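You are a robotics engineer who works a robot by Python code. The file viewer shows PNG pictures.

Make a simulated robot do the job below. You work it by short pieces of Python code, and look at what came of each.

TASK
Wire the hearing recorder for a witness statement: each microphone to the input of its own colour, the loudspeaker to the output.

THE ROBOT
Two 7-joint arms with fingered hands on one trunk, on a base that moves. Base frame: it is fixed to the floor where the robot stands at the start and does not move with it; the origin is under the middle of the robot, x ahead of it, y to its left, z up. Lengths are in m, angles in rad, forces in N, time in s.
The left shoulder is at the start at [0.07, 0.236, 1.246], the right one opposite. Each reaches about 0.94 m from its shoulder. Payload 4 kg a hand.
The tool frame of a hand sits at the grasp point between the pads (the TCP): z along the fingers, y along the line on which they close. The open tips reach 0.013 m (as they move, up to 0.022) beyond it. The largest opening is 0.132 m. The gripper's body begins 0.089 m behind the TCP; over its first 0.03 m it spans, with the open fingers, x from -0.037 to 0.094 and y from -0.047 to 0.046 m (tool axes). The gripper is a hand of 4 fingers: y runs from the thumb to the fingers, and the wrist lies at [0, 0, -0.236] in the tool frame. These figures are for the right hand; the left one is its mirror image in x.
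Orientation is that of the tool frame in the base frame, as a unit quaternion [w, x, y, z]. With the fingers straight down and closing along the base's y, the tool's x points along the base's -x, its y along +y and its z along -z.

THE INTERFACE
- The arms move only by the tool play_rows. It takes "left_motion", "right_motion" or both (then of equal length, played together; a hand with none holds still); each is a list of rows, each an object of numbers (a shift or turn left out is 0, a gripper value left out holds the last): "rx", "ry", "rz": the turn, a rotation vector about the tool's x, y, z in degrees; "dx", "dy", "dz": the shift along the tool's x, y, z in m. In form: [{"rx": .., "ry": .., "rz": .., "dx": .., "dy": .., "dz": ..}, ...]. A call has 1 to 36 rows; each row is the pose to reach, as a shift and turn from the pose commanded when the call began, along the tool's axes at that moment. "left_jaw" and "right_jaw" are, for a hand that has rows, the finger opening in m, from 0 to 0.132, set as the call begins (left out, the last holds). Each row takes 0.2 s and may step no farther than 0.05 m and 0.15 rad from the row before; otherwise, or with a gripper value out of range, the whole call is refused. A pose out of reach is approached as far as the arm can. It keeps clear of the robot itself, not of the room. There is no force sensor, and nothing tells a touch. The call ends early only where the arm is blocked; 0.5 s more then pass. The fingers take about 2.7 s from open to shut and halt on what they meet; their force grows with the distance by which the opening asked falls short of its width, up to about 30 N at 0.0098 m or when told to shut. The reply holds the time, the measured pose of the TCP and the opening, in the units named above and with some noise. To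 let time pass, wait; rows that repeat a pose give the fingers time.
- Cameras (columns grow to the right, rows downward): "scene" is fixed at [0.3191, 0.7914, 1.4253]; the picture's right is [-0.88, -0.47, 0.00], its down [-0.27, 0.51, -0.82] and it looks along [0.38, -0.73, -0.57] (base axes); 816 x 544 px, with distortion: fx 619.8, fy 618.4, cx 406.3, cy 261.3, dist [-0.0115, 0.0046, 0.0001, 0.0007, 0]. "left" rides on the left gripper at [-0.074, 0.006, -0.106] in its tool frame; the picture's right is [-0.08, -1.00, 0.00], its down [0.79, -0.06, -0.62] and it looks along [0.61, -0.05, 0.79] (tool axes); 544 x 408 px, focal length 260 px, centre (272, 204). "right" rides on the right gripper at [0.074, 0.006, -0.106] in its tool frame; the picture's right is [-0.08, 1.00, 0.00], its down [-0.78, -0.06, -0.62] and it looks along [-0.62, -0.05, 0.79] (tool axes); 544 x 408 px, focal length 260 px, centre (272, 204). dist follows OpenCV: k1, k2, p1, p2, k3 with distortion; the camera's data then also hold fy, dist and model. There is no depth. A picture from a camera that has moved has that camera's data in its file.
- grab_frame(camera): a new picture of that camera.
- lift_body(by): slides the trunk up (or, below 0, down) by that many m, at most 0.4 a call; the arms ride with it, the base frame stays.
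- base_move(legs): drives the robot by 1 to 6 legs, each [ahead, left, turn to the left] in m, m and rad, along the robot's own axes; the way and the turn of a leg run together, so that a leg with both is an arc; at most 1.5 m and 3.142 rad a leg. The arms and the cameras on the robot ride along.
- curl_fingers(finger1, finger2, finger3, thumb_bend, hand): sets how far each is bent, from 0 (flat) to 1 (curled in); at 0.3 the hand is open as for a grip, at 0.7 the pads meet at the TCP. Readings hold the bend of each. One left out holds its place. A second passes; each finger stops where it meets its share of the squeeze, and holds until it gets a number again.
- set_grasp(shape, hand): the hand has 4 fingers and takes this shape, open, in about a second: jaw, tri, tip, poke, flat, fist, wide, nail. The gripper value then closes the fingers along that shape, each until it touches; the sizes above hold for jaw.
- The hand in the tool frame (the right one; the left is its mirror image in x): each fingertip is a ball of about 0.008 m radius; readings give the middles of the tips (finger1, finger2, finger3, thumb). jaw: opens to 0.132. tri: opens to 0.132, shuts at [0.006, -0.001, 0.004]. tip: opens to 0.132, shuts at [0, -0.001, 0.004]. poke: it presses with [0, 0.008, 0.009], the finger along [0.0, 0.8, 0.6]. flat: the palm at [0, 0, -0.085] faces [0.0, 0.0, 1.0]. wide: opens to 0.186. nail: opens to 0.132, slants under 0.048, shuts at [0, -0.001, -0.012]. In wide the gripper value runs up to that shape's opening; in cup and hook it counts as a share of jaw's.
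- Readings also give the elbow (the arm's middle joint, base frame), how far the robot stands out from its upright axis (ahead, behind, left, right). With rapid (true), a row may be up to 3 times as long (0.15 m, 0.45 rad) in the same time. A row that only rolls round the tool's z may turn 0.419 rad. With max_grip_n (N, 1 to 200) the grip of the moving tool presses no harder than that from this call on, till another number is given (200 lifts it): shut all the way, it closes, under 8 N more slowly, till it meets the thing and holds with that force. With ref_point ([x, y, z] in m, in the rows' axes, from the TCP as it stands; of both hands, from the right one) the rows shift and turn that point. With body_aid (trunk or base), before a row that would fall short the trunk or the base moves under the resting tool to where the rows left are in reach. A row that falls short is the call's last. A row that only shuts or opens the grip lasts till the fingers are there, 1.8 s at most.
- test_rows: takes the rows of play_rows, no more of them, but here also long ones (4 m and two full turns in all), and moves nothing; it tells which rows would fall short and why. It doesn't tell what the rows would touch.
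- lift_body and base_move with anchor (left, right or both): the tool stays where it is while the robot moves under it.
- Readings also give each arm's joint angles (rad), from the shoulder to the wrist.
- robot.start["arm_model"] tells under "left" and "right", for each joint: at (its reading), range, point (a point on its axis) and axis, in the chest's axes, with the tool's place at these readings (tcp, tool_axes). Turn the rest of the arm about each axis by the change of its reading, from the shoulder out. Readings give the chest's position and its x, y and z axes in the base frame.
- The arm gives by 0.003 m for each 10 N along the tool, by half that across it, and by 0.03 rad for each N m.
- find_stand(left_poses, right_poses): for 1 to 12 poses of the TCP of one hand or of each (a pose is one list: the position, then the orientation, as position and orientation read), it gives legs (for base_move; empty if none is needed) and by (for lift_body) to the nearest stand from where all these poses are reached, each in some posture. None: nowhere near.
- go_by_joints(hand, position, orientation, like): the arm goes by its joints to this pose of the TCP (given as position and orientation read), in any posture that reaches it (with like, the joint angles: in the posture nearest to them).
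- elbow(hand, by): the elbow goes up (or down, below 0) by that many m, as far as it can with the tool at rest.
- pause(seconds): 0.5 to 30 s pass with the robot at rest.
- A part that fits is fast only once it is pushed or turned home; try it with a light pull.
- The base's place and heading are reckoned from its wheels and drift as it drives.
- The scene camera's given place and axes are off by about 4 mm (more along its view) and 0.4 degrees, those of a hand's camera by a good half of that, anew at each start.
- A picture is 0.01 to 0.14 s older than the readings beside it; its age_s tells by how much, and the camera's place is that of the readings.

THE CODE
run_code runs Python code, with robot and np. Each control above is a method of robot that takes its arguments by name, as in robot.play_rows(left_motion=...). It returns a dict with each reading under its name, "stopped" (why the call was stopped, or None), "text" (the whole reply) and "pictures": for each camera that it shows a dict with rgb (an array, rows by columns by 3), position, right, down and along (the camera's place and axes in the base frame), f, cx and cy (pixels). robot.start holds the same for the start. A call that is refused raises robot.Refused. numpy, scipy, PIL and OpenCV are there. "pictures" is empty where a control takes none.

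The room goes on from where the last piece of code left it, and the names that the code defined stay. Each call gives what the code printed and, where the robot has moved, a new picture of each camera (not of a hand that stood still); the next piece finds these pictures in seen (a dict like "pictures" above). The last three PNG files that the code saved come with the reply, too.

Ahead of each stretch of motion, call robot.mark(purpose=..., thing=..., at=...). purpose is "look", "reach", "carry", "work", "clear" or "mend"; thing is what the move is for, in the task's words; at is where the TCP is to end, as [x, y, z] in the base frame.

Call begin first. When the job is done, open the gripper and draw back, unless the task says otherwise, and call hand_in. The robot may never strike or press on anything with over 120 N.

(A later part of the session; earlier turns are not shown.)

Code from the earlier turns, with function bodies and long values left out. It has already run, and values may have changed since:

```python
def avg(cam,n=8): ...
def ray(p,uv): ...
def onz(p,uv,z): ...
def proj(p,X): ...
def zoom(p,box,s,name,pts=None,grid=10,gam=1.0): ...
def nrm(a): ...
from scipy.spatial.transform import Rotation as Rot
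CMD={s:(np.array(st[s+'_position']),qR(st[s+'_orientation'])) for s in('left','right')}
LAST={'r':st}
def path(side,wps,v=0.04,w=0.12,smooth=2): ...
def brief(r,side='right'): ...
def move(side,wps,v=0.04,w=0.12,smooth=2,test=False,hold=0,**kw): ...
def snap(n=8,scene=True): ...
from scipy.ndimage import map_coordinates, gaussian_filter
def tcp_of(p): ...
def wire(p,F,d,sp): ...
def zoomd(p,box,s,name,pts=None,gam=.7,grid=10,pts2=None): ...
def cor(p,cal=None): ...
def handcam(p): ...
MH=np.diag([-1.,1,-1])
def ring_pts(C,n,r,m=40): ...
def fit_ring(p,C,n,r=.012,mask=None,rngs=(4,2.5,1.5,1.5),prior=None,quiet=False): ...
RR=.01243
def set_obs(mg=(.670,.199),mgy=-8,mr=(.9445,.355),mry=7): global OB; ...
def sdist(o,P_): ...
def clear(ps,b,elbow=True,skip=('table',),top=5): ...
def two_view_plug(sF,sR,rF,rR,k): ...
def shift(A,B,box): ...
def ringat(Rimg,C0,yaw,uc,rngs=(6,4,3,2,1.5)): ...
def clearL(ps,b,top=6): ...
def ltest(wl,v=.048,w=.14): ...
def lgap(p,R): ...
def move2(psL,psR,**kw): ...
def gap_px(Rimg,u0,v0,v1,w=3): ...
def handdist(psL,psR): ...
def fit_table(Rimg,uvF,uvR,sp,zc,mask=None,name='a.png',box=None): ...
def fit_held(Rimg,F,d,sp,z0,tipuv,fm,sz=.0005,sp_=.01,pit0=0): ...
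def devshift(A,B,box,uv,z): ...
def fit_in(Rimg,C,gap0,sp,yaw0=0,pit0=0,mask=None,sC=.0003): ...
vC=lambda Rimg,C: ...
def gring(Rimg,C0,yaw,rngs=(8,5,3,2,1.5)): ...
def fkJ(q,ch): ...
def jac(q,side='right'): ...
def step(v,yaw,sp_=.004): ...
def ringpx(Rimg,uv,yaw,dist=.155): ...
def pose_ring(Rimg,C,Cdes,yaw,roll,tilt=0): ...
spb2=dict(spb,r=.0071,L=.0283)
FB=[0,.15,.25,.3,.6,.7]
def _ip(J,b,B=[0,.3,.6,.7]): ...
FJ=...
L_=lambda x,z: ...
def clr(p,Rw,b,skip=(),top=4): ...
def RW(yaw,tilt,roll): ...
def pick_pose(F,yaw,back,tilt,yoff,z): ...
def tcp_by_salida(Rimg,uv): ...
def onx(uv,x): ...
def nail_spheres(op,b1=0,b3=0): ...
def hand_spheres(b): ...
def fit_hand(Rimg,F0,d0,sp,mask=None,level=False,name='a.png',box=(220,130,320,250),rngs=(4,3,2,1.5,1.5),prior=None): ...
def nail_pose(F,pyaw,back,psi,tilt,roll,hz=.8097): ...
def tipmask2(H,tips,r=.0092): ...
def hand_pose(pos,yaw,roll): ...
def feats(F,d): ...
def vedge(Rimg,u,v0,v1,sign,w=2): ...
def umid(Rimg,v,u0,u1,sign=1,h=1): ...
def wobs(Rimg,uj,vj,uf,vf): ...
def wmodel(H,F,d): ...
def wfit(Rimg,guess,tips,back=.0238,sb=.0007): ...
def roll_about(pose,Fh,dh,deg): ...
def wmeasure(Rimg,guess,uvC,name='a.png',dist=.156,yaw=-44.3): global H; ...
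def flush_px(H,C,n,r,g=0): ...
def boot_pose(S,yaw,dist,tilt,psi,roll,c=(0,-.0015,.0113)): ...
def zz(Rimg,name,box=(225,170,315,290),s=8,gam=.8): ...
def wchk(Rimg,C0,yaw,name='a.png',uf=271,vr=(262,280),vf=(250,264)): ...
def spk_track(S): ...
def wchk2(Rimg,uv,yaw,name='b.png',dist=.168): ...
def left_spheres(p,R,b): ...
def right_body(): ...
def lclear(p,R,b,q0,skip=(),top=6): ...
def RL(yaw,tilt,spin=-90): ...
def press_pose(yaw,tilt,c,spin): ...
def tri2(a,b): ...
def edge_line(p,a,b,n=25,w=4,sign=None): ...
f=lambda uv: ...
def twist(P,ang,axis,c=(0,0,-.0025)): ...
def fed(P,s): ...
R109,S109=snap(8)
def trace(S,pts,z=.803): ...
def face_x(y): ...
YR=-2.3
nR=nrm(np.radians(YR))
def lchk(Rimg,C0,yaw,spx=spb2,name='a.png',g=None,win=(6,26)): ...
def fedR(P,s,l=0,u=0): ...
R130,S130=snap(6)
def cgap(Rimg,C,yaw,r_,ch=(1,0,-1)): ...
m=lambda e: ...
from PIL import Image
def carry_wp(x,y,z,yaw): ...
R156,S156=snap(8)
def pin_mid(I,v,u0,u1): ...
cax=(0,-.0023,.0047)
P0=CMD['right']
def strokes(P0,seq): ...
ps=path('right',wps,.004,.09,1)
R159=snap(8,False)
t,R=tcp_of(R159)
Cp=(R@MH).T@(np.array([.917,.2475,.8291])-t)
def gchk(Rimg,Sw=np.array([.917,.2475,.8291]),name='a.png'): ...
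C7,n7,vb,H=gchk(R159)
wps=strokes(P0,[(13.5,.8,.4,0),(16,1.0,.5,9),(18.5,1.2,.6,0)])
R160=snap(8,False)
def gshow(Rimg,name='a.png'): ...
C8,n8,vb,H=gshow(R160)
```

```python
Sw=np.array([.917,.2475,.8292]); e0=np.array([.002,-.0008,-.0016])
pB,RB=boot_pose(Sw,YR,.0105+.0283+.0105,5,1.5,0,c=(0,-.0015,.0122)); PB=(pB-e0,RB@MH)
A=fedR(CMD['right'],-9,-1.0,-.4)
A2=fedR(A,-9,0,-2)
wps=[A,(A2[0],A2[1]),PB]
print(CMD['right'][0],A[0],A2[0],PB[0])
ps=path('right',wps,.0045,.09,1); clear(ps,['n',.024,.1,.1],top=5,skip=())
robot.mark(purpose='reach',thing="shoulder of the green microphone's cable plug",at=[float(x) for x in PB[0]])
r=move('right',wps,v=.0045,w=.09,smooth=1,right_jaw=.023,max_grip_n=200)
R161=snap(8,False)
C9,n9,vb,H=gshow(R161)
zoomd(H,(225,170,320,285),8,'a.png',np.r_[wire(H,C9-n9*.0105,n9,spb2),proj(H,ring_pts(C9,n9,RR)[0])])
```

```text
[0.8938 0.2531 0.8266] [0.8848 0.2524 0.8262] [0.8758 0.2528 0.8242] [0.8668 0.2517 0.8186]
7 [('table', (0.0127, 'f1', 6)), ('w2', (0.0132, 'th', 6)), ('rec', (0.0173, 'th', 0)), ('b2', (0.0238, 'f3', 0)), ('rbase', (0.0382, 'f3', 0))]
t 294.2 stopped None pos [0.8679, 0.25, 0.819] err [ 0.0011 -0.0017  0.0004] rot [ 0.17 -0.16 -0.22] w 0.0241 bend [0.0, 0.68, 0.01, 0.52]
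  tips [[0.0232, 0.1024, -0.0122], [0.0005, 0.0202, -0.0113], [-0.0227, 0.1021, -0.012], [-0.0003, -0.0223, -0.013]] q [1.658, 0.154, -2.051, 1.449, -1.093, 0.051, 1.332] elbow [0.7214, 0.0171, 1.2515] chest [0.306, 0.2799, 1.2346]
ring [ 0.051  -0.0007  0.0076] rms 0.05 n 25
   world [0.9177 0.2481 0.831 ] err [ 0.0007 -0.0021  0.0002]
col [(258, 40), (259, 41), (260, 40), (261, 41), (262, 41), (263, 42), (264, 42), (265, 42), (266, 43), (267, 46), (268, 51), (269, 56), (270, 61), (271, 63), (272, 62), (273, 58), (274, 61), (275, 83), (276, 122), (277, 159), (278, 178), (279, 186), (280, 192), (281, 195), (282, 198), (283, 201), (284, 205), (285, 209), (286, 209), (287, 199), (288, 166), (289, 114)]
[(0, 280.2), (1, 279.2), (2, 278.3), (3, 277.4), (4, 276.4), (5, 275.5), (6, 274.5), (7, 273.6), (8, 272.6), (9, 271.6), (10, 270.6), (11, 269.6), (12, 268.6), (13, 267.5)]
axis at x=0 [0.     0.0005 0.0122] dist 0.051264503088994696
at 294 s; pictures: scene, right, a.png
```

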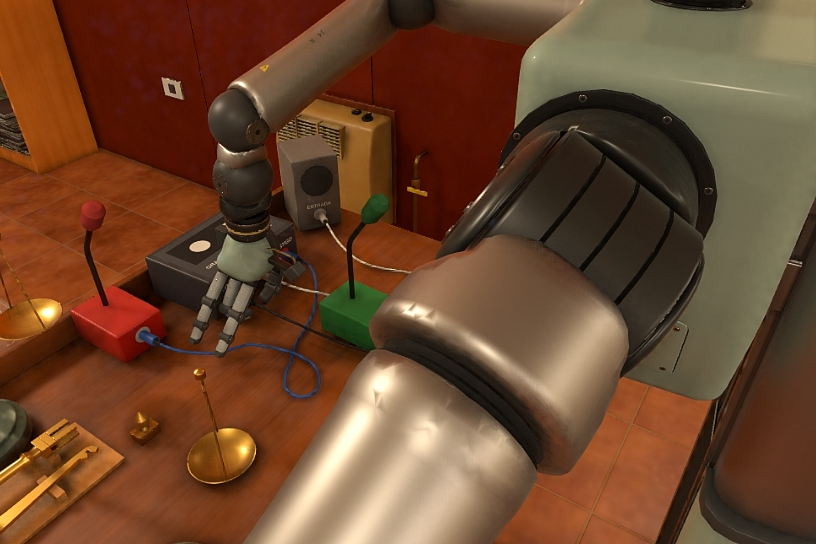

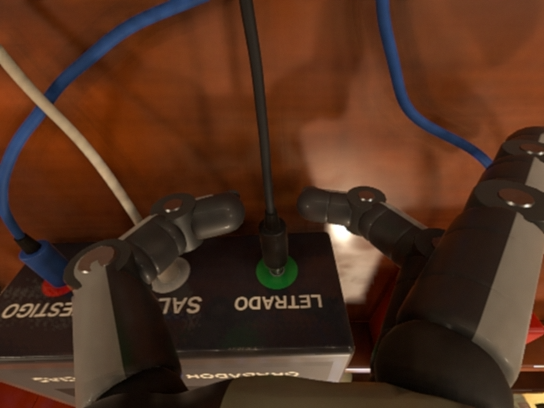

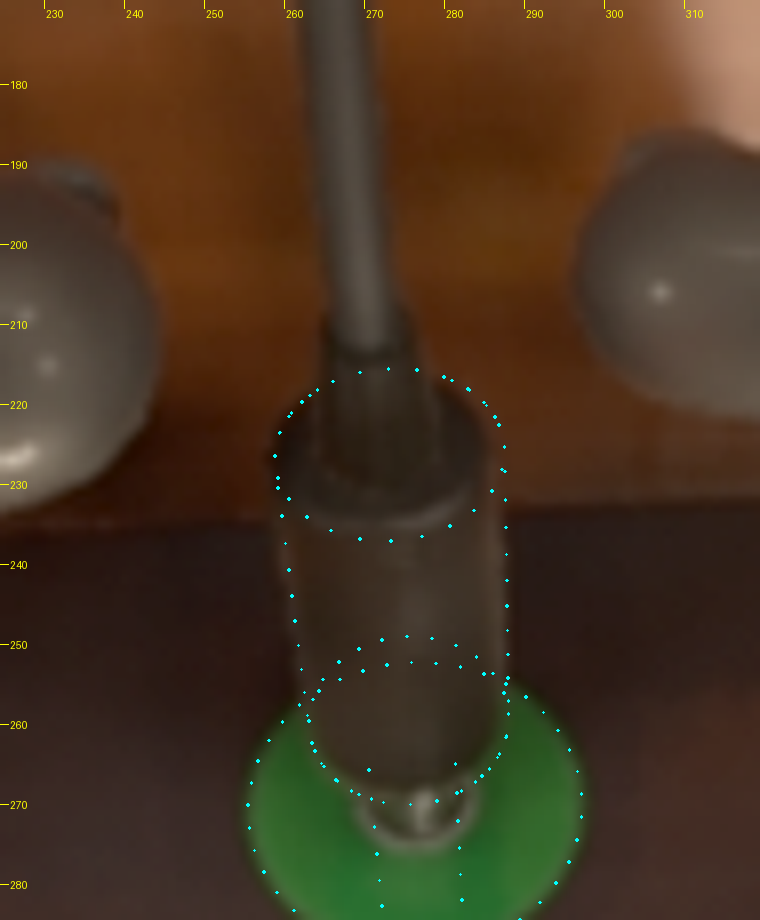

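```python
P=fedR(CMD['right'],1.2,1.2,-.3)
r=move('right',[P],v=.002,w=.09,smooth=1,hold=2,right_jaw=.002)
R162=snap(8,False)
C10,n10,vb,H=gshow(R162)
zoomd(H,(225,170,320,295),8,'a.png',np.r_[wire(H,C10-n10*.011,n10,spb2),proj(H,ring_pts(C10,n10,RR)[0])])
```

```text
t 295.3 stopped None pos [0.8708, 0.2518, 0.8177] err [ 0.0027 -0.0011 -0.0006] rot [ 0.06 -0.16 -0.11] w 0.004 bend [0.0, 0.74, 0.01, 0.58]
  tips [[0.0232, 0.1024, -0.0122], [-0.0006, 0.0087, -0.0098], [-0.0227, 0.1021, -0.012], [-0.0004, -0.0139, -0.0112]] q [1.656, 0.148, -2.053, 1.438, -1.093, 0.054, 1.326] elbow [0.7226, 0.0239, 1.2504] chest [0.306, 0.28, 1.2346]
ring [ 0.0497 -0.0025  0.0085] rms 0.06 n 23
   world [0.917  0.2487 0.8292] err [ 0.0002 -0.001  -0.0021]
col [(258, 38), (259, 39), (260, 40), (261, 40), (262, 40), (263, 42), (264, 42), (265, 43), (266, 43), (267, 46), (268, 51), (269, 58), (270, 63), (271, 66), (272, 63), (273, 58), (274, 58), (275, 78), (276, 116), (277, 154), (278, 175), (279, 187), (280, 192), (281, 197), (282, 200), (283, 204), (284, 207), (285, 210), (286, 211), (287, 203), (288, 171), (289, 115)]
[(0, 280.3), (1, 279.3), (2, 278.4), (3, 277.5), (4, 276.5), (5, 275.5), (6, 274.6), (7, 273.6), (8, 272.6), (9, 271.6), (10, 270.6), (11, 269.6), (12, 268.6), (13, 267.5)]
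axis at x=0 [ 0.     -0.0013  0.013 ] dist 0.049917840327368325
at 295 s; pictures: scene, right, a.png
```

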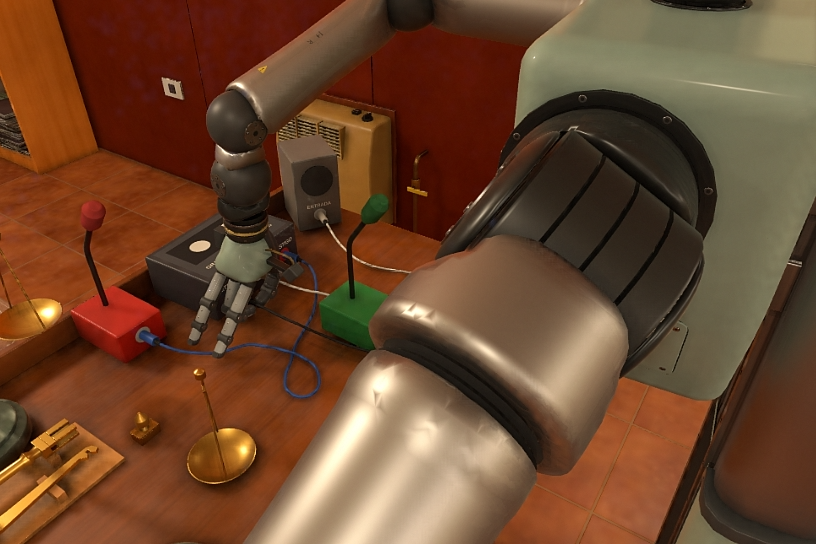

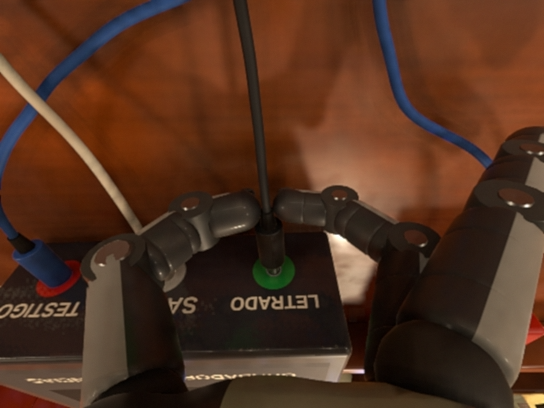

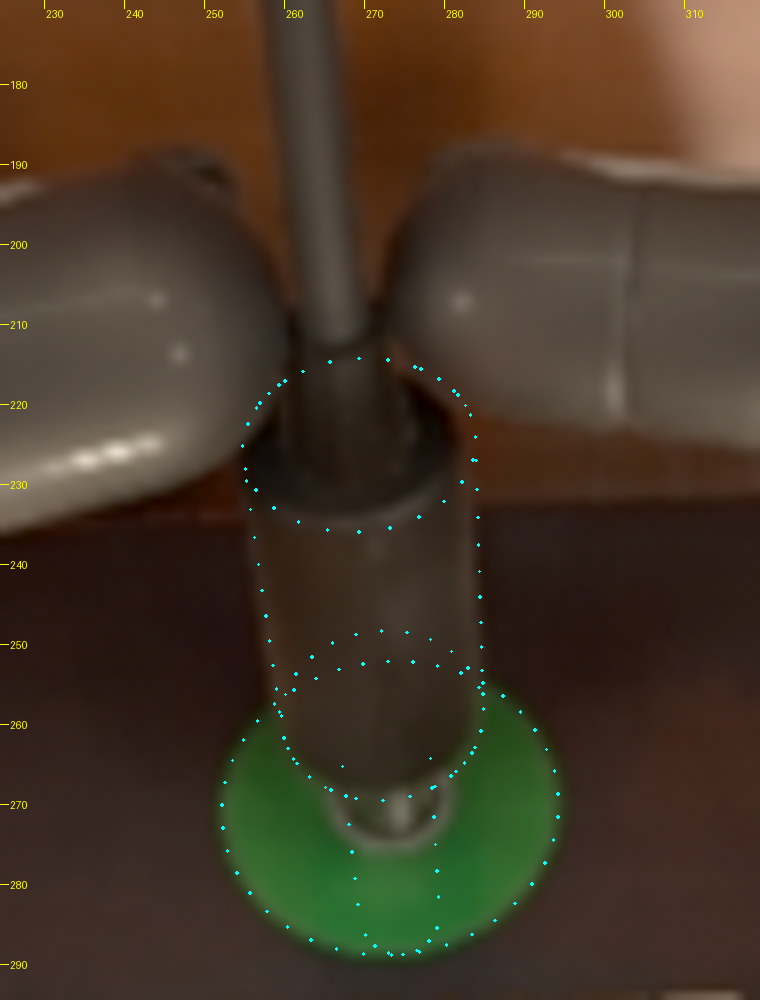

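```python
cax=(0,-.002,.012); P0=CMD['right']
wps=strokes(P0,[(3,.1,.9,0),(7,.6,1.2,9),(9.5,.9,1.4,0),(12,1.0,1.5,9)])
ps=path('right',wps,.004,.09,1); clear(ps,['n',.004,.1,.1],top=5,skip=())
robot.mark(purpose='work',thing="green microphone's cable plug into the green input",at=[0.881,0.251,0.819])
r=move('right',wps,v=.004,w=.09,smooth=1)
R163=snap(8,False)
C11,n11,vb,H=gshow(R163)
zoomd(H,(225,170,320,295),8,'a.png',np.r_[proj(H,ring_pts(C11,n11,RR)[0])])
```

```text
7 [('w2', (0.0135, 'th', 6)), ('table', (0.014, 'f1', 0)), ('rec', (0.0198, 'f3', 6)), ('b2', (0.0283, 'f3', 5)), ('gneck', (0.0472, 'cam', 2))]
t 297.2 stopped None pos [0.8773, 0.2564, 0.8143] err [-0.0029  0.0012 -0.006 ] rot [-0.33 -0.11  0.02] w 0.0 bend [0.25, 0.77, 0.22, 0.89]
  tips [[0.0224, 0.0808, 0.003], [0.0002, 0.0022, -0.0115], [-0.0239, 0.0825, 0.0019], [0.0003, -0.0067, -0.0122]] q [1.641, 0.251, -2.053, 1.484, -0.944, 0.061, 1.283] elbow [0.7185, -0.0137, 1.2463] chest [0.3073, 0.2801, 1.2356]
ring [ 0.0271 -0.0057  0.0218] rms 0.27 n 10
   world [0.9017 0.2462 0.8363] err [-0.0034  0.0005 -0.0071]
col [(255, 33), (256, 33), (257, 34), (258, 37), (259, 42), (260, 53), (261, 66), (262, 75), (263, 80), (264, 83), (265, 87), (266, 93), (267, 99), (268, 105), (269, 112), (270, 120), (271, 128), (272, 135), (273, 141), (274, 147), (275, 153), (276, 158), (277, 163), (278, 167), (279, 169), (280, 171), (281, 174), (282, 176), (283, 178), (284, 181), (285, 179), (286, 175)]
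[(0, 275.5), (1, 274.4), (2, 273.3), (3, 272.1), (4, 270.9), (5, 269.7), (6, 268.5), (7, 267.3), (8, 266.1), (9, 264.8), (10, 263.6), (11, 262.3), (12, 261.0), (13, 259.7)]
axis at x=0 [ 0.     -0.005   0.0241] dist 0.02721148513720142
at 297 s; pictures: scene, right, a.png
```

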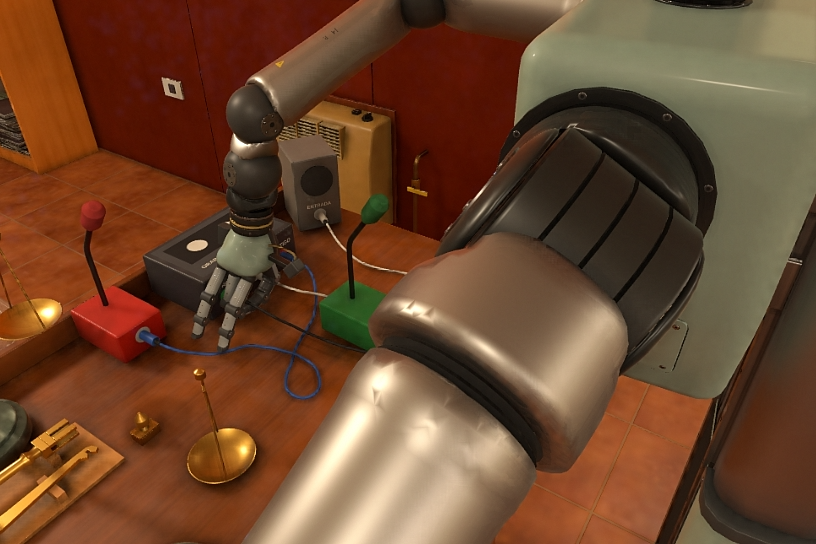

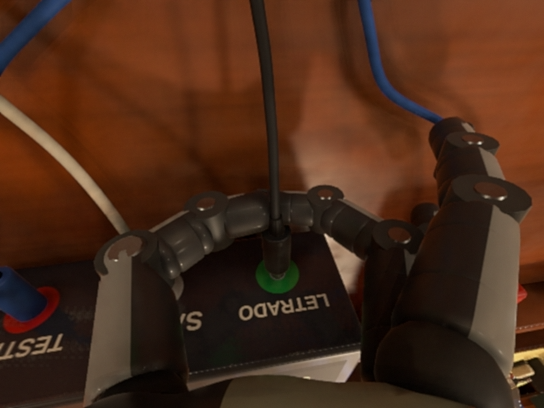

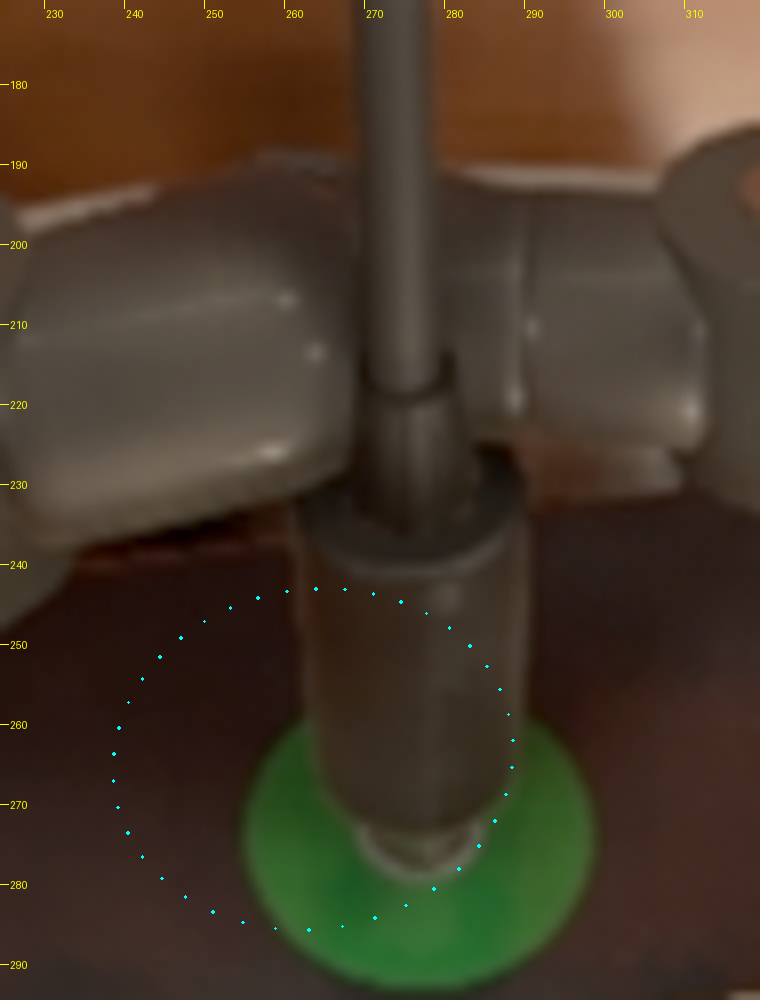

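```python
def gchk(Rimg,Sw=np.array([.917,.2475,.8291]),uv=None):
    H=handcam(Rimg); t,R=tcp_of(Rimg); Rw=R@MH; n=Rw.T@nR; C0=Rw.T@(Sw-t)
    if uv is not None: o,dd=ray(H,uv); C0=o+dd*np.linalg.norm(C0-o)
    v0=proj(H,C0)[1]
    G=dict(H); I=Rimg['rgb'].astype(float); gr=np.clip((I[...,1]-.5*(I[...,0]+I[...,2]))*3+40,0,255); G['rgb']=np.dstack([gr]*3)
    C,e=fit_ring(G,C0,n,r=RR,mask=lambda e:e[:,1]>v0-4,rngs=(4,3,2,1.5,1.5)); print('   world',t+Rw@C,'err',t-CMD['right'][0])
    uc=int(round(proj(H,C)[0])); vb=proj(H,ring_pts(C,n,RR)[0])[:,1].max()
    col=gr[:,uc-3:uc+3].mean(1); print('col',[(v,int(col[v])) for v in range(int(vb)-26,int(vb)-4,1)])
    return C,n,vb,H
def gshow(Rimg,uv=None):
    C,n,vb,H=gchk(Rimg,uv=uv); 
    print([(g,float(round(vb-flush_px(H,C,n,.0071,g/1e3),1))) for g in range(0,14)])
    print('axis at x=0',C-n*C[0]/n[0],'dist',C[0]/n[0]); return C,n,vb,H
C11,n11,vb,H=gshow(R163,(277,275))
S163=avg('scene',8)
print(devshift(S109,S163,(150,205,215,300),(190,250),.87))
zoom(S156,(60,190,330,370),4,'a.png'); zoom(S163,(60,190,330,370),4,'b.png')
```

```text
ring [ 0.0486 -0.0002  0.0119] rms 0.08 n 21
   world [0.9241 0.2524 0.8293] err [-0.0034  0.0005 -0.0071]
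col [(267, 40), (268, 41), (269, 41), (270, 42), (271, 41), (272, 43), (273, 47), (274, 54), (275, 59), (276, 61), (277, 59), (278, 64), (279, 88), (280, 123), (281, 154), (282, 169), (283, 175), (284, 181), (285, 184), (286, 189), (287, 192), (288, 197)]
[(0, 284.1), (1, 283.1), (2, 282.2), (3, 281.3), (4, 280.3), (5, 279.3), (6, 278.3), (7, 277.4), (8, 276.4), (9, 275.3), (10, 274.3), (11, 273.3), (12, 272.3), (13, 271.2)]
axis at x=0 [0.     0.001  0.0161] dist 0.04883514406429923
(array([0.0088, 0.0014, 0.    ]), 0.933)
at 297 s; pictures: a.png, b.png
```

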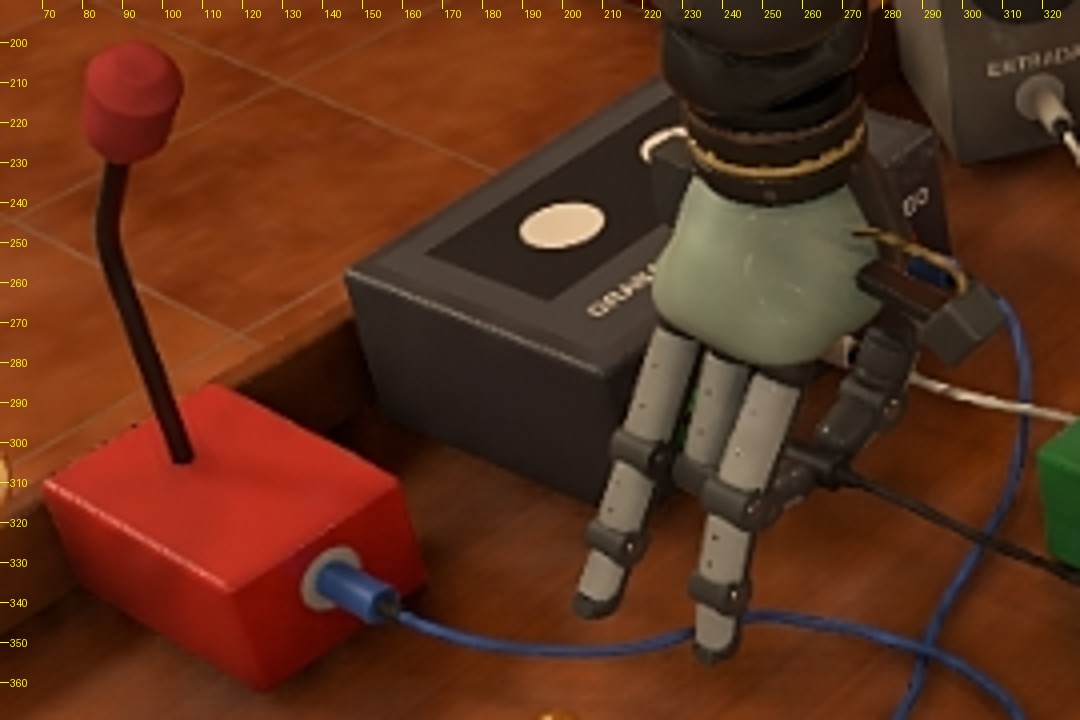

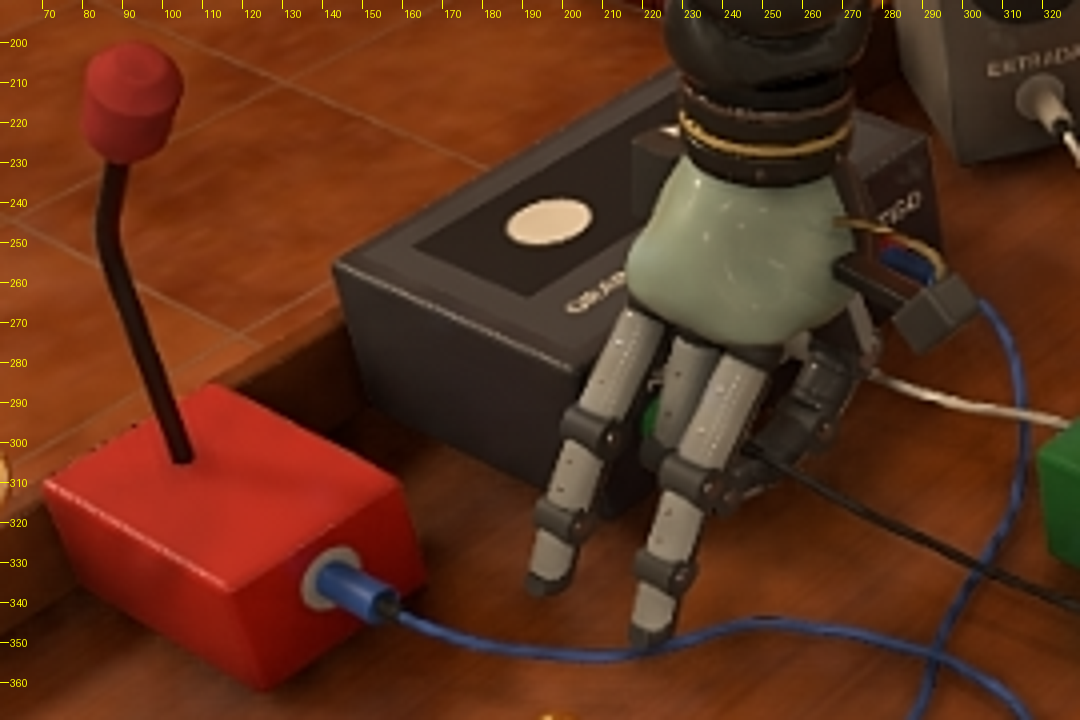

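```python
names=sorted([k for k in globals() if k[0]=='R' and k[1:].isdigit() and isinstance(globals()[k],dict) and 'rgb' in globals()[k]],key=lambda s:int(s[1:]))
sel=[]
for k in names:
    t,R=tcp_of(globals()[k])
    if abs(t[1]-.122)<.012 and t[0]>.85 and t[2]<.85: sel.append(k); print(k,t,Rot.from_matrix(R@MH).as_euler('ZYX',degrees=True).round(1))
from PIL import ImageDraw
ims=[]
for k in sel[-10:]:
    im=Image.fromarray(np.clip(255*(np.clip(globals()[k]['rgb'],0,255)/255)**.7,0,255).astype(np.uint8)).crop((225,150,325,290)).resize((300,420),Image.BICUBIC); ImageDraw.Draw(im).text((3,3),k,fill=(255,255,0)); ims.append(im)
M_=Image.new('RGB',(1500,840))
for i,im in enumerate(ims): M_.paste(im,((i%5)*300,(i//5)*420))
M_.save('a.png'); print(FB,FJ)
```

```text
R116 [0.8527 0.1205 0.839 ] [ 1.6  0.3 -0.1]
R117 [0.8628 0.1192 0.8404] [ 1.3  0.4 -0.1]
R118 [0.8723 0.1187 0.8414] [ 1.5  0.4 -0.1]
R119 [0.8743 0.1195 0.8418] [ 1.4  0.3 -0.2]
R120 [0.8566 0.1203 0.8294] [  0.2 -11.2  -0.8]
R121 [0.8546 0.115  0.8283] [  1.6 -10.7  -1.1]
R122 [0.8564 0.1204 0.8312] [  1.6 -11.1  -0.8]
R123 [0.8541 0.1218 0.8336] [  1.7 -11.1  -0.9]
R124 [0.8549 0.1211 0.8317] [  1.6 -10.9  -0.9]
R125 [0.8626 0.1203 0.8328] [  1.7 -10.6  -1.1]
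R126 [0.862  0.1178 0.8296] [  1.6 -10.5  -1. ]
R127 [0.866  0.1138 0.826 ] [  1.7 -10.4  -1.1]
R128 [0.8647 0.1194 0.8316] [  1.6 -11.1  -0.9]
R129 [0.8631 0.1219 0.8361] [  1.7 -11.1  -0.8]
R130 [0.8626 0.1215 0.8357] [  1.6 -11.   -0.8]
R131 [0.8682 0.1217 0.8342] [  1.5 -10.6  -0.9]
R132 [0.8762 0.1206 0.8341] [  1.2 -10.5  -0.9]
R133 [0.8748 0.1207 0.8367] [  1.4 -10.5  -0.8]
R134 [0.8751 0.121  0.8341] [  1.6 -10.9  -0.7]
[0, 0.15, 0.25, 0.3, 0.6, 0.7] [[[ 0.103   0.0125]
  [ 0.087   0.034 ]
  [ 0.066   0.058 ]]

 [[ 0.09    0.001 ]
  [ 0.0757  0.029 ]
  [ 0.0598  0.0555]]

 [[ 0.08   -0.0033]
  [ 0.0683  0.0257]
  [ 0.0557  0.0538]]

 [[ 0.074  -0.005 ]
  [ 0.0645  0.024 ]
  [ 0.0536  0.053 ]]

 [[ 0.024  -0.0055]
  [ 0.036   0.018 ]
  [ 0.045   0.048 ]]

 [[ 0.008  -0.0055]
  [ 0.024   0.016 ]
  [ 0.04    0.047 ]]]
at 297 s; pictures: a.png
```

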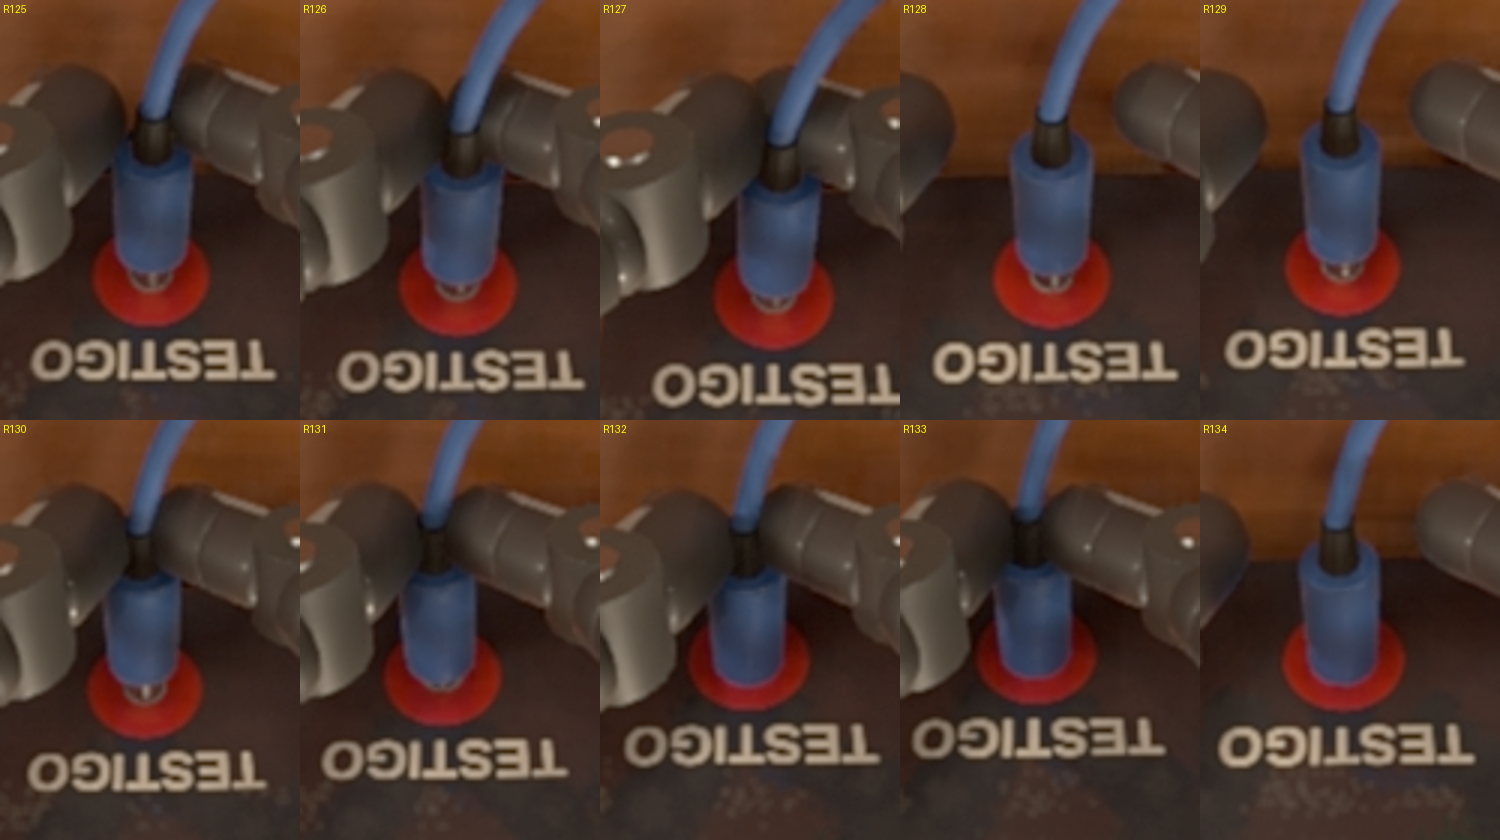

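```python
def rchk(Rimg,uv,yaw):
    H=handcam(Rimg); t,R=tcp_of(Rimg); Rw=R@MH; n=Rw.T@nrm(np.radians(yaw)); o,dd=ray(H,uv); C0=o+dd*.165; v0=uv[1]
    G=dict(H); I=Rimg['rgb'].astype(float); gr=np.clip((I[...,0]-I[...,1])*1.5+20,0,255); G['rgb']=np.dstack([gr]*3)
    C,e=fit_ring(G,C0,n,r=RR,mask=lambda e:e[:,1]>v0-4,rngs=(4,3,2,1.5,1.5)); print('   world',t+Rw@C,'axis at x=0',C-n*C[0]/n[0],'dist',C[0]/n[0])
for k,uv in(('R129',(272.3,239.3)),('R130',(273.3,240)),('R131',(272.5,236)),('R132',(274.5,230.5)),('R133',(270.5,229.5)),('R134',(272.6,230.5))):
    print(k); rchk(globals()[k],uv,-2.3)
# recorder heading from the top front edge / bottom edge in the hand pictures
def edge_yaw(Rimg,z,cols,vr,sign):
    Hc=cor(Rimg); I=gaussian_filter(Rimg['rgb'].astype(float).mean(2),.6); P_=[]
    for u in cols:
        a,b=vr(u); vs=np.arange(a,b,.1); g=map_coordinates(I,[vs,np.full_like(vs,u)],order=3); dg=sign*(g[10:]-g[:-10]); P_.append(onz(Hc,(u,vs[5:-5][dg.argmax()]),z))
    P_=np.array(P_); k=np.polyfit(P_[:,1],P_[:,0],1); print('yaw',-np.degrees(np.arctan(k[0])).round(2),'x@.25',np.polyval(k,.25).round(4),'res',np.std(P_[:,0]-np.polyval(k,P_[:,1])).round(5)); return P_
zoom(R163,(150,300,400,408),4,'a.png',gam=.6); zoom(R162,(150,300,400,408),4,'b.png',gam=.6)
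```

```text
R129
ring [ 0.0487 -0.0031 -0.0165] rms 0.04 n 22
   world [0.9141 0.1201 0.8294] axis at x=0 [ 0.      0.0002 -0.0068] dist 0.04973999973360039
R130
ring [ 0.0492 -0.0026 -0.0161] rms 0.04 n 23
   world [0.9141 0.1201 0.8294] axis at x=0 [ 0.      0.0007 -0.0064] dist 0.05029357990969863
R131
ring [ 0.0444 -0.0028 -0.0152] rms 0.05 n 22
   world [0.9147 0.1199 0.8274] axis at x=0 [ 0.      0.0001 -0.0069] dist 0.04526285731338404
R132
ring [ 0.0367 -0.0009 -0.0123] rms 0.05 n 22
   world [0.9146 0.1203 0.8287] axis at x=0 [ 0.      0.0013 -0.0054] dist 0.037421880071955314
R133
ring [ 0.0369 -0.0034 -0.0143] rms 0.03 n 21
   world [0.9138 0.118  0.8293] axis at x=0 [ 0.     -0.0011 -0.0074] dist 0.037626138925738864
R134
ring [ 0.0364 -0.002  -0.012 ] rms 0.06 n 22
   world [0.9132 0.12   0.8292] axis at x=0 [ 0.      0.0005 -0.0049] dist 0.037207660735414726
at 297 s; pictures: a.png, b.png
```

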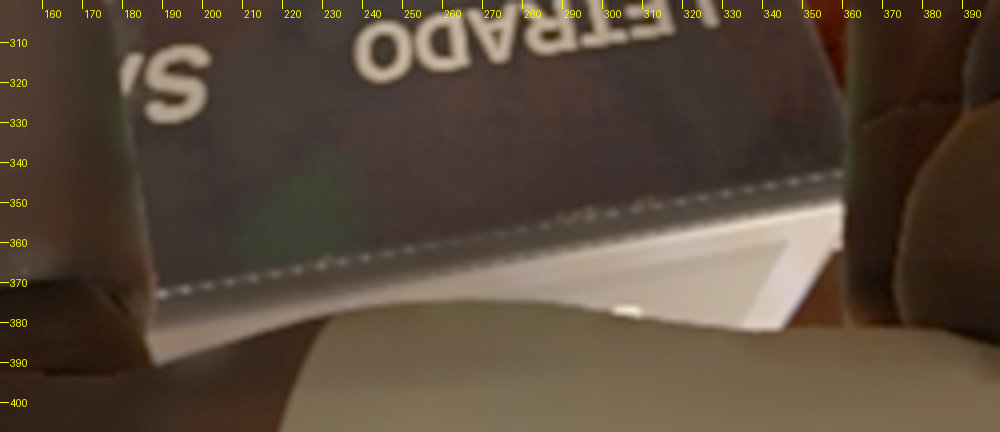

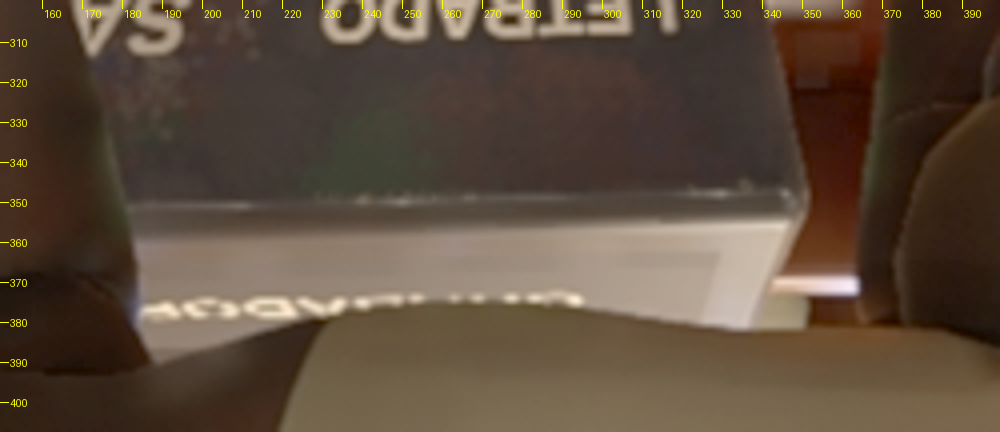

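```python
_=edge_yaw(R162,.8755,range(195,335,10),lambda u:(352-(u-190)*.03,364-(u-190)*.03),+1)
_=edge_yaw(R163,.8755,range(235,350,10),lambda u:(369-(u-230)*.185,380-(u-230)*.185),+1)
```

```text
yaw -0.89 x@.25 0.917 res 0.00018
yaw -3.01 x@.25 0.9245 res 0.00032
at 297 s; pictures: none, as the robot has not moved
```

```python
YR=-3.7; nR=nrm(np.radians(YR)); lR=np.array([-nR[1],nR[0],0]); Sw=np.array([.9235,.2525,.8293])
OB['rec']=('box',np.array([.9862,.1845,.838]),Rot.from_euler('z',YR,degrees=True).as_matrix(),OB['rec'][3])
OB['w2']=('cap',np.array([.919,.189,.83]),np.array([.8805,.1915,.829]),.006)
e0=np.array([.001,-.001,-.0018])
pB,RB=boot_pose(Sw,YR,.0505,9,2,0,c=(0,.0003,-.006)); PB=(pB-e0,RB@MH)
A=fedR(CMD['right'],-3.5,1.5,-3); A1=twist(fedR(CMD['right'],-5,2,-1),-3,nR,cax)
wps=[A,A1,PB]; print(CMD['right'][0],PB[0])
ps=path('right',wps,.005,.09,1); clear(ps,['n',.026,.1,.1],top=5,skip=())
clear([fedR(PB,s) for s in(0,14,20)]+[twist(fedR(PB,14),a,nR) for a in(-5,5,9)],[0,.738,0,.706],top=5,skip=())
robot.mark(purpose='mend',thing="shoulder of the green microphone's cable plug",at=[float(x) for x in PB[0]])
r=move('right',wps,v=.005,w=.09,smooth=1,right_jaw=.026)
R164,S164=snap(8)
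def gchk(Rimg,uv=None):
    H=handcam(Rimg); t,R=tcp_of(Rimg); Rw=R@MH; n=Rw.T@nR; C0=Rw.T@(Sw-t)
    G=dict(H); I=Rimg['rgb'].astype(float); gr=np.clip((I[...,1]-.5*(I[...,0]+I[...,2]))*3+40,0,255); G['rgb']=np.dstack([gr]*3)
    if uv is None:
        u0,v0=proj(H,C0).astype(int); m=(gr[v0-35:v0+45,u0-45:u0+45]>110); vv,uu=np.nonzero(m); uv=((uu.min()+uu.max())/2+u0-45,vv.max()+v0-35-17.5)
    o,dd=ray(H,uv); C0=o+dd*np.linalg.norm(C0-o); v0=proj(H,C0)[1]
    C,e=fit_ring(G,C0,n,r=RR,mask=lambda e:e[:,1]>v0-4,rngs=(4,3,2,1.5,1.5)); print('   world',t+Rw@C,'err',t-CMD['right'][0])
    uc=int(round(proj(H,C)[0])); vb=proj(H,ring_pts(C,n,RR)[0])[:,1].max()
    col=gr[:,uc-3:uc+3].mean(1); print('col',[(v,int(col[v])) for v in range(int(vb)-26,int(vb)-3,1)])
    return C,n,vb,H
C12,n12,vb,H=gshow(R164)
zoomd(H,(225,160,320,285),8,'a.png',np.r_[wire(H,C12-n12*.011,n12,spb2),proj(H,ring_pts(C12,n12,RR)[0])])
print(devshift(S109,S164,(150,205,215,300),(190,250),.87))
```

```text
[0.8802 0.2552 0.8203] [0.8712 0.2565 0.837 ]
6 [('w2', (0.0027, 'th', 0)), ('table', (0.0166, 'th', 0)), ('rec', (0.0244, 'f3', 0)), ('b2', (0.029, 'f3', 1)), ('gneck', (0.0493, 'cam', 0))]
6 [('b2', (0.0178, 'f3', 3)), ('rec', (0.0215, 'th', 2)), ('table', (0.0224, 'f2', 3)), ('w2', (0.0261, 'th', 5)), ('rbase', (0.0413, 'f3', 2))]
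t 299.3 stopped None pos [0.872, 0.2547, 0.8368] err [ 0.0008 -0.0018 -0.0002] rot [-0.1   0.16 -0.26] w 0.0265 bend [0.01, 0.67, 0.05, 0.51]
  tips [[0.0235, 0.1019, -0.0115], [-0.0003, 0.0209, -0.0112], [-0.0231, 0.0983, -0.0077], [0.0007, -0.0231, -0.0135]] q [1.702, 0.148, -2.056, 1.508, -1.094, 0.0, 1.405] elbow [0.7218, 0.0224, 1.2658] chest [0.3069, 0.2799, 1.2356]
ring [ 0.0511 -0.001  -0.0144] rms 0.05 n 24
   world [0.9233 0.2522 0.8306] err [-0.0005 -0.0014 -0.0001]
col [(232, 39), (233, 40), (234, 41), (235, 41), (236, 40), (237, 41), (238, 41), (239, 42), (240, 45), (241, 51), (242, 58), (243, 63), (244, 64), (245, 61), (246, 61), (247, 79), (248, 112), (249, 144), (250, 162), (251, 170), (252, 176), (253, 181), (254, 187)]
[(0, 251.6), (1, 250.7), (2, 249.8), (3, 249.0), (4, 248.1), (5, 247.2), (6, 246.3), (7, 245.4), (8, 244.5), (9, 243.6), (10, 242.7), (11, 241.7), (12, 240.8), (13, 239.9)]
axis at x=0 [ 0.      0.0005 -0.0065] dist 0.05171101050183178
(array([0.0082, 0.0014, 0.    ]), 0.927)
at 299 s; pictures: scene, right, a.png
```

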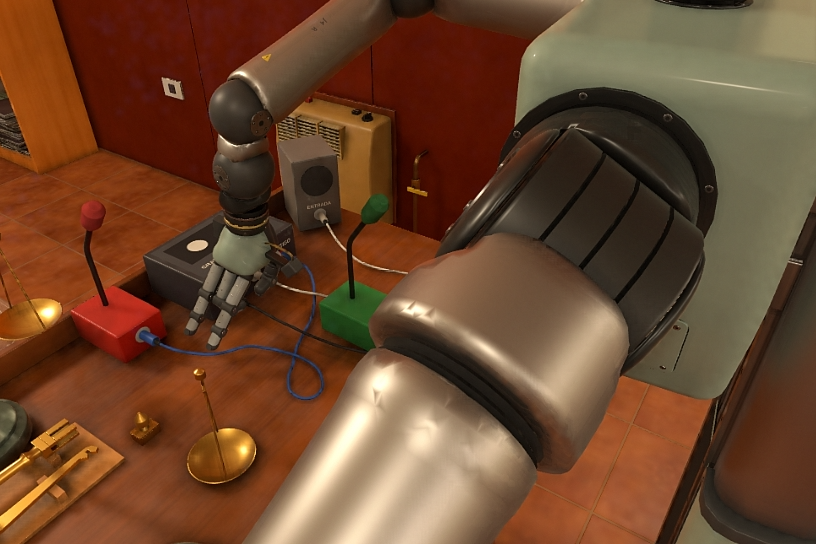

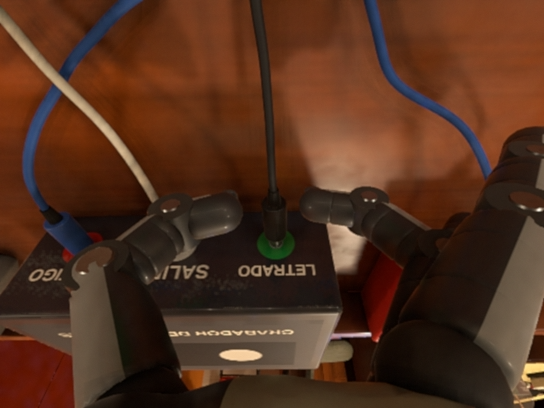

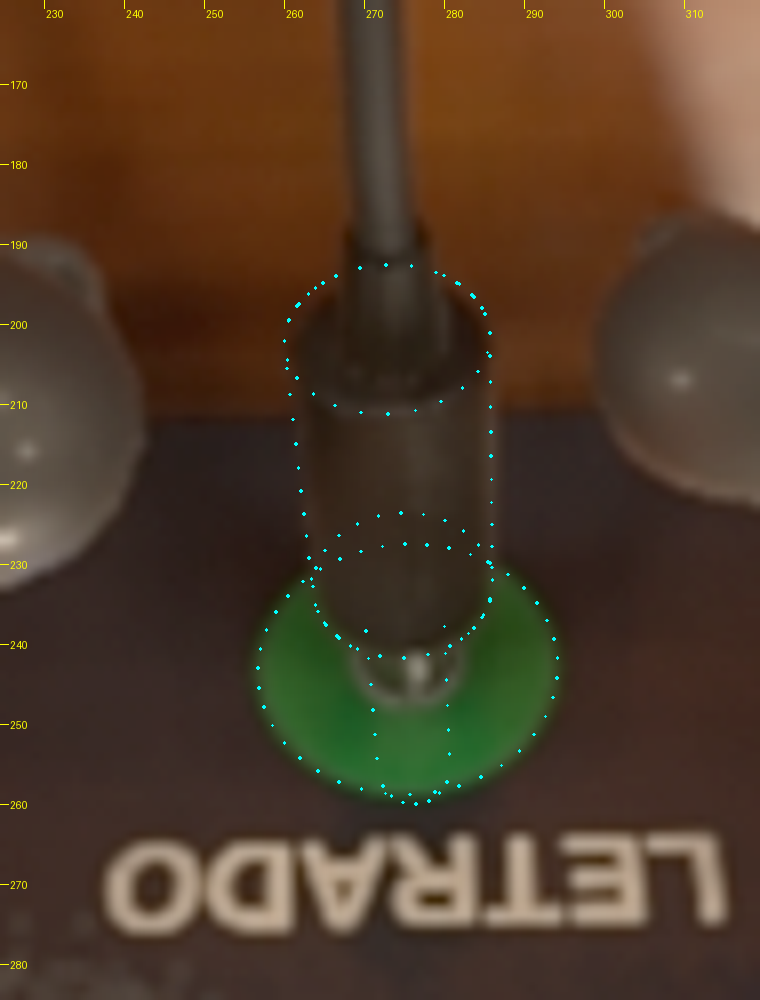

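```python
r=robot.curl_fingers(finger1=0,finger2=.738,finger3=0,thumb_bend=.706,hand='right'); LAST['r']=r; brief(r)
R165=snap(8,False)
C13,n13,vb,H=gshow(R165)
zoomd(H,(225,150,320,275),8,'a.png',np.r_[wire(H,C13-n13*.011,n13,spb2),proj(H,ring_pts(C13,n13,RR)[0])])
zoomd(handcam(R130),(225,150,320,275),8,'b.png')
```

```text
t 300.6 stopped None pos [0.8719, 0.2558, 0.8381] err [ 0.0007 -0.0007  0.0011] rot [ 0.11  0.04 -0.13] w 0.0968 bend [0.0, 0.72, 0.01, 0.72]
  tips [[0.0225, 0.1033, -0.0127], [-0.0001, 0.0071, -0.0016], [-0.0234, 0.1021, -0.0107], [-0.0004, -0.005, -0.0008]] q [1.702, 0.148, -2.053, 1.508, -1.094, 0.002, 1.407] elbow [0.7218, 0.0224, 1.2658] chest [0.3051, 0.2801, 1.2365]
ring [ 0.0523 -0.0033 -0.0188] rms 0.05 n 26
   world [0.9251 0.2516 0.8299] err [-0.0005  0.0002  0.0033]
col [(228, 40), (229, 40), (230, 39), (231, 39), (232, 40), (233, 40), (234, 42), (235, 44), (236, 49), (237, 56), (238, 62), (239, 64), (240, 64), (241, 60), (242, 57), (243, 64), (244, 87), (245, 114), (246, 137), (247, 147), (248, 153), (249, 156), (250, 161)]
[(0, 248.0), (1, 247.1), (2, 246.3), (3, 245.4), (4, 244.5), (5, 243.7), (6, 242.8), (7, 241.9), (8, 241.0), (9, 240.1), (10, 239.2), (11, 238.2), (12, 237.3), (13, 236.4)]
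axis at x=0 [ 0.     -0.0016 -0.0106] dist 0.05292924378628309
at 301 s; pictures: scene, right, a.png, b.png
```

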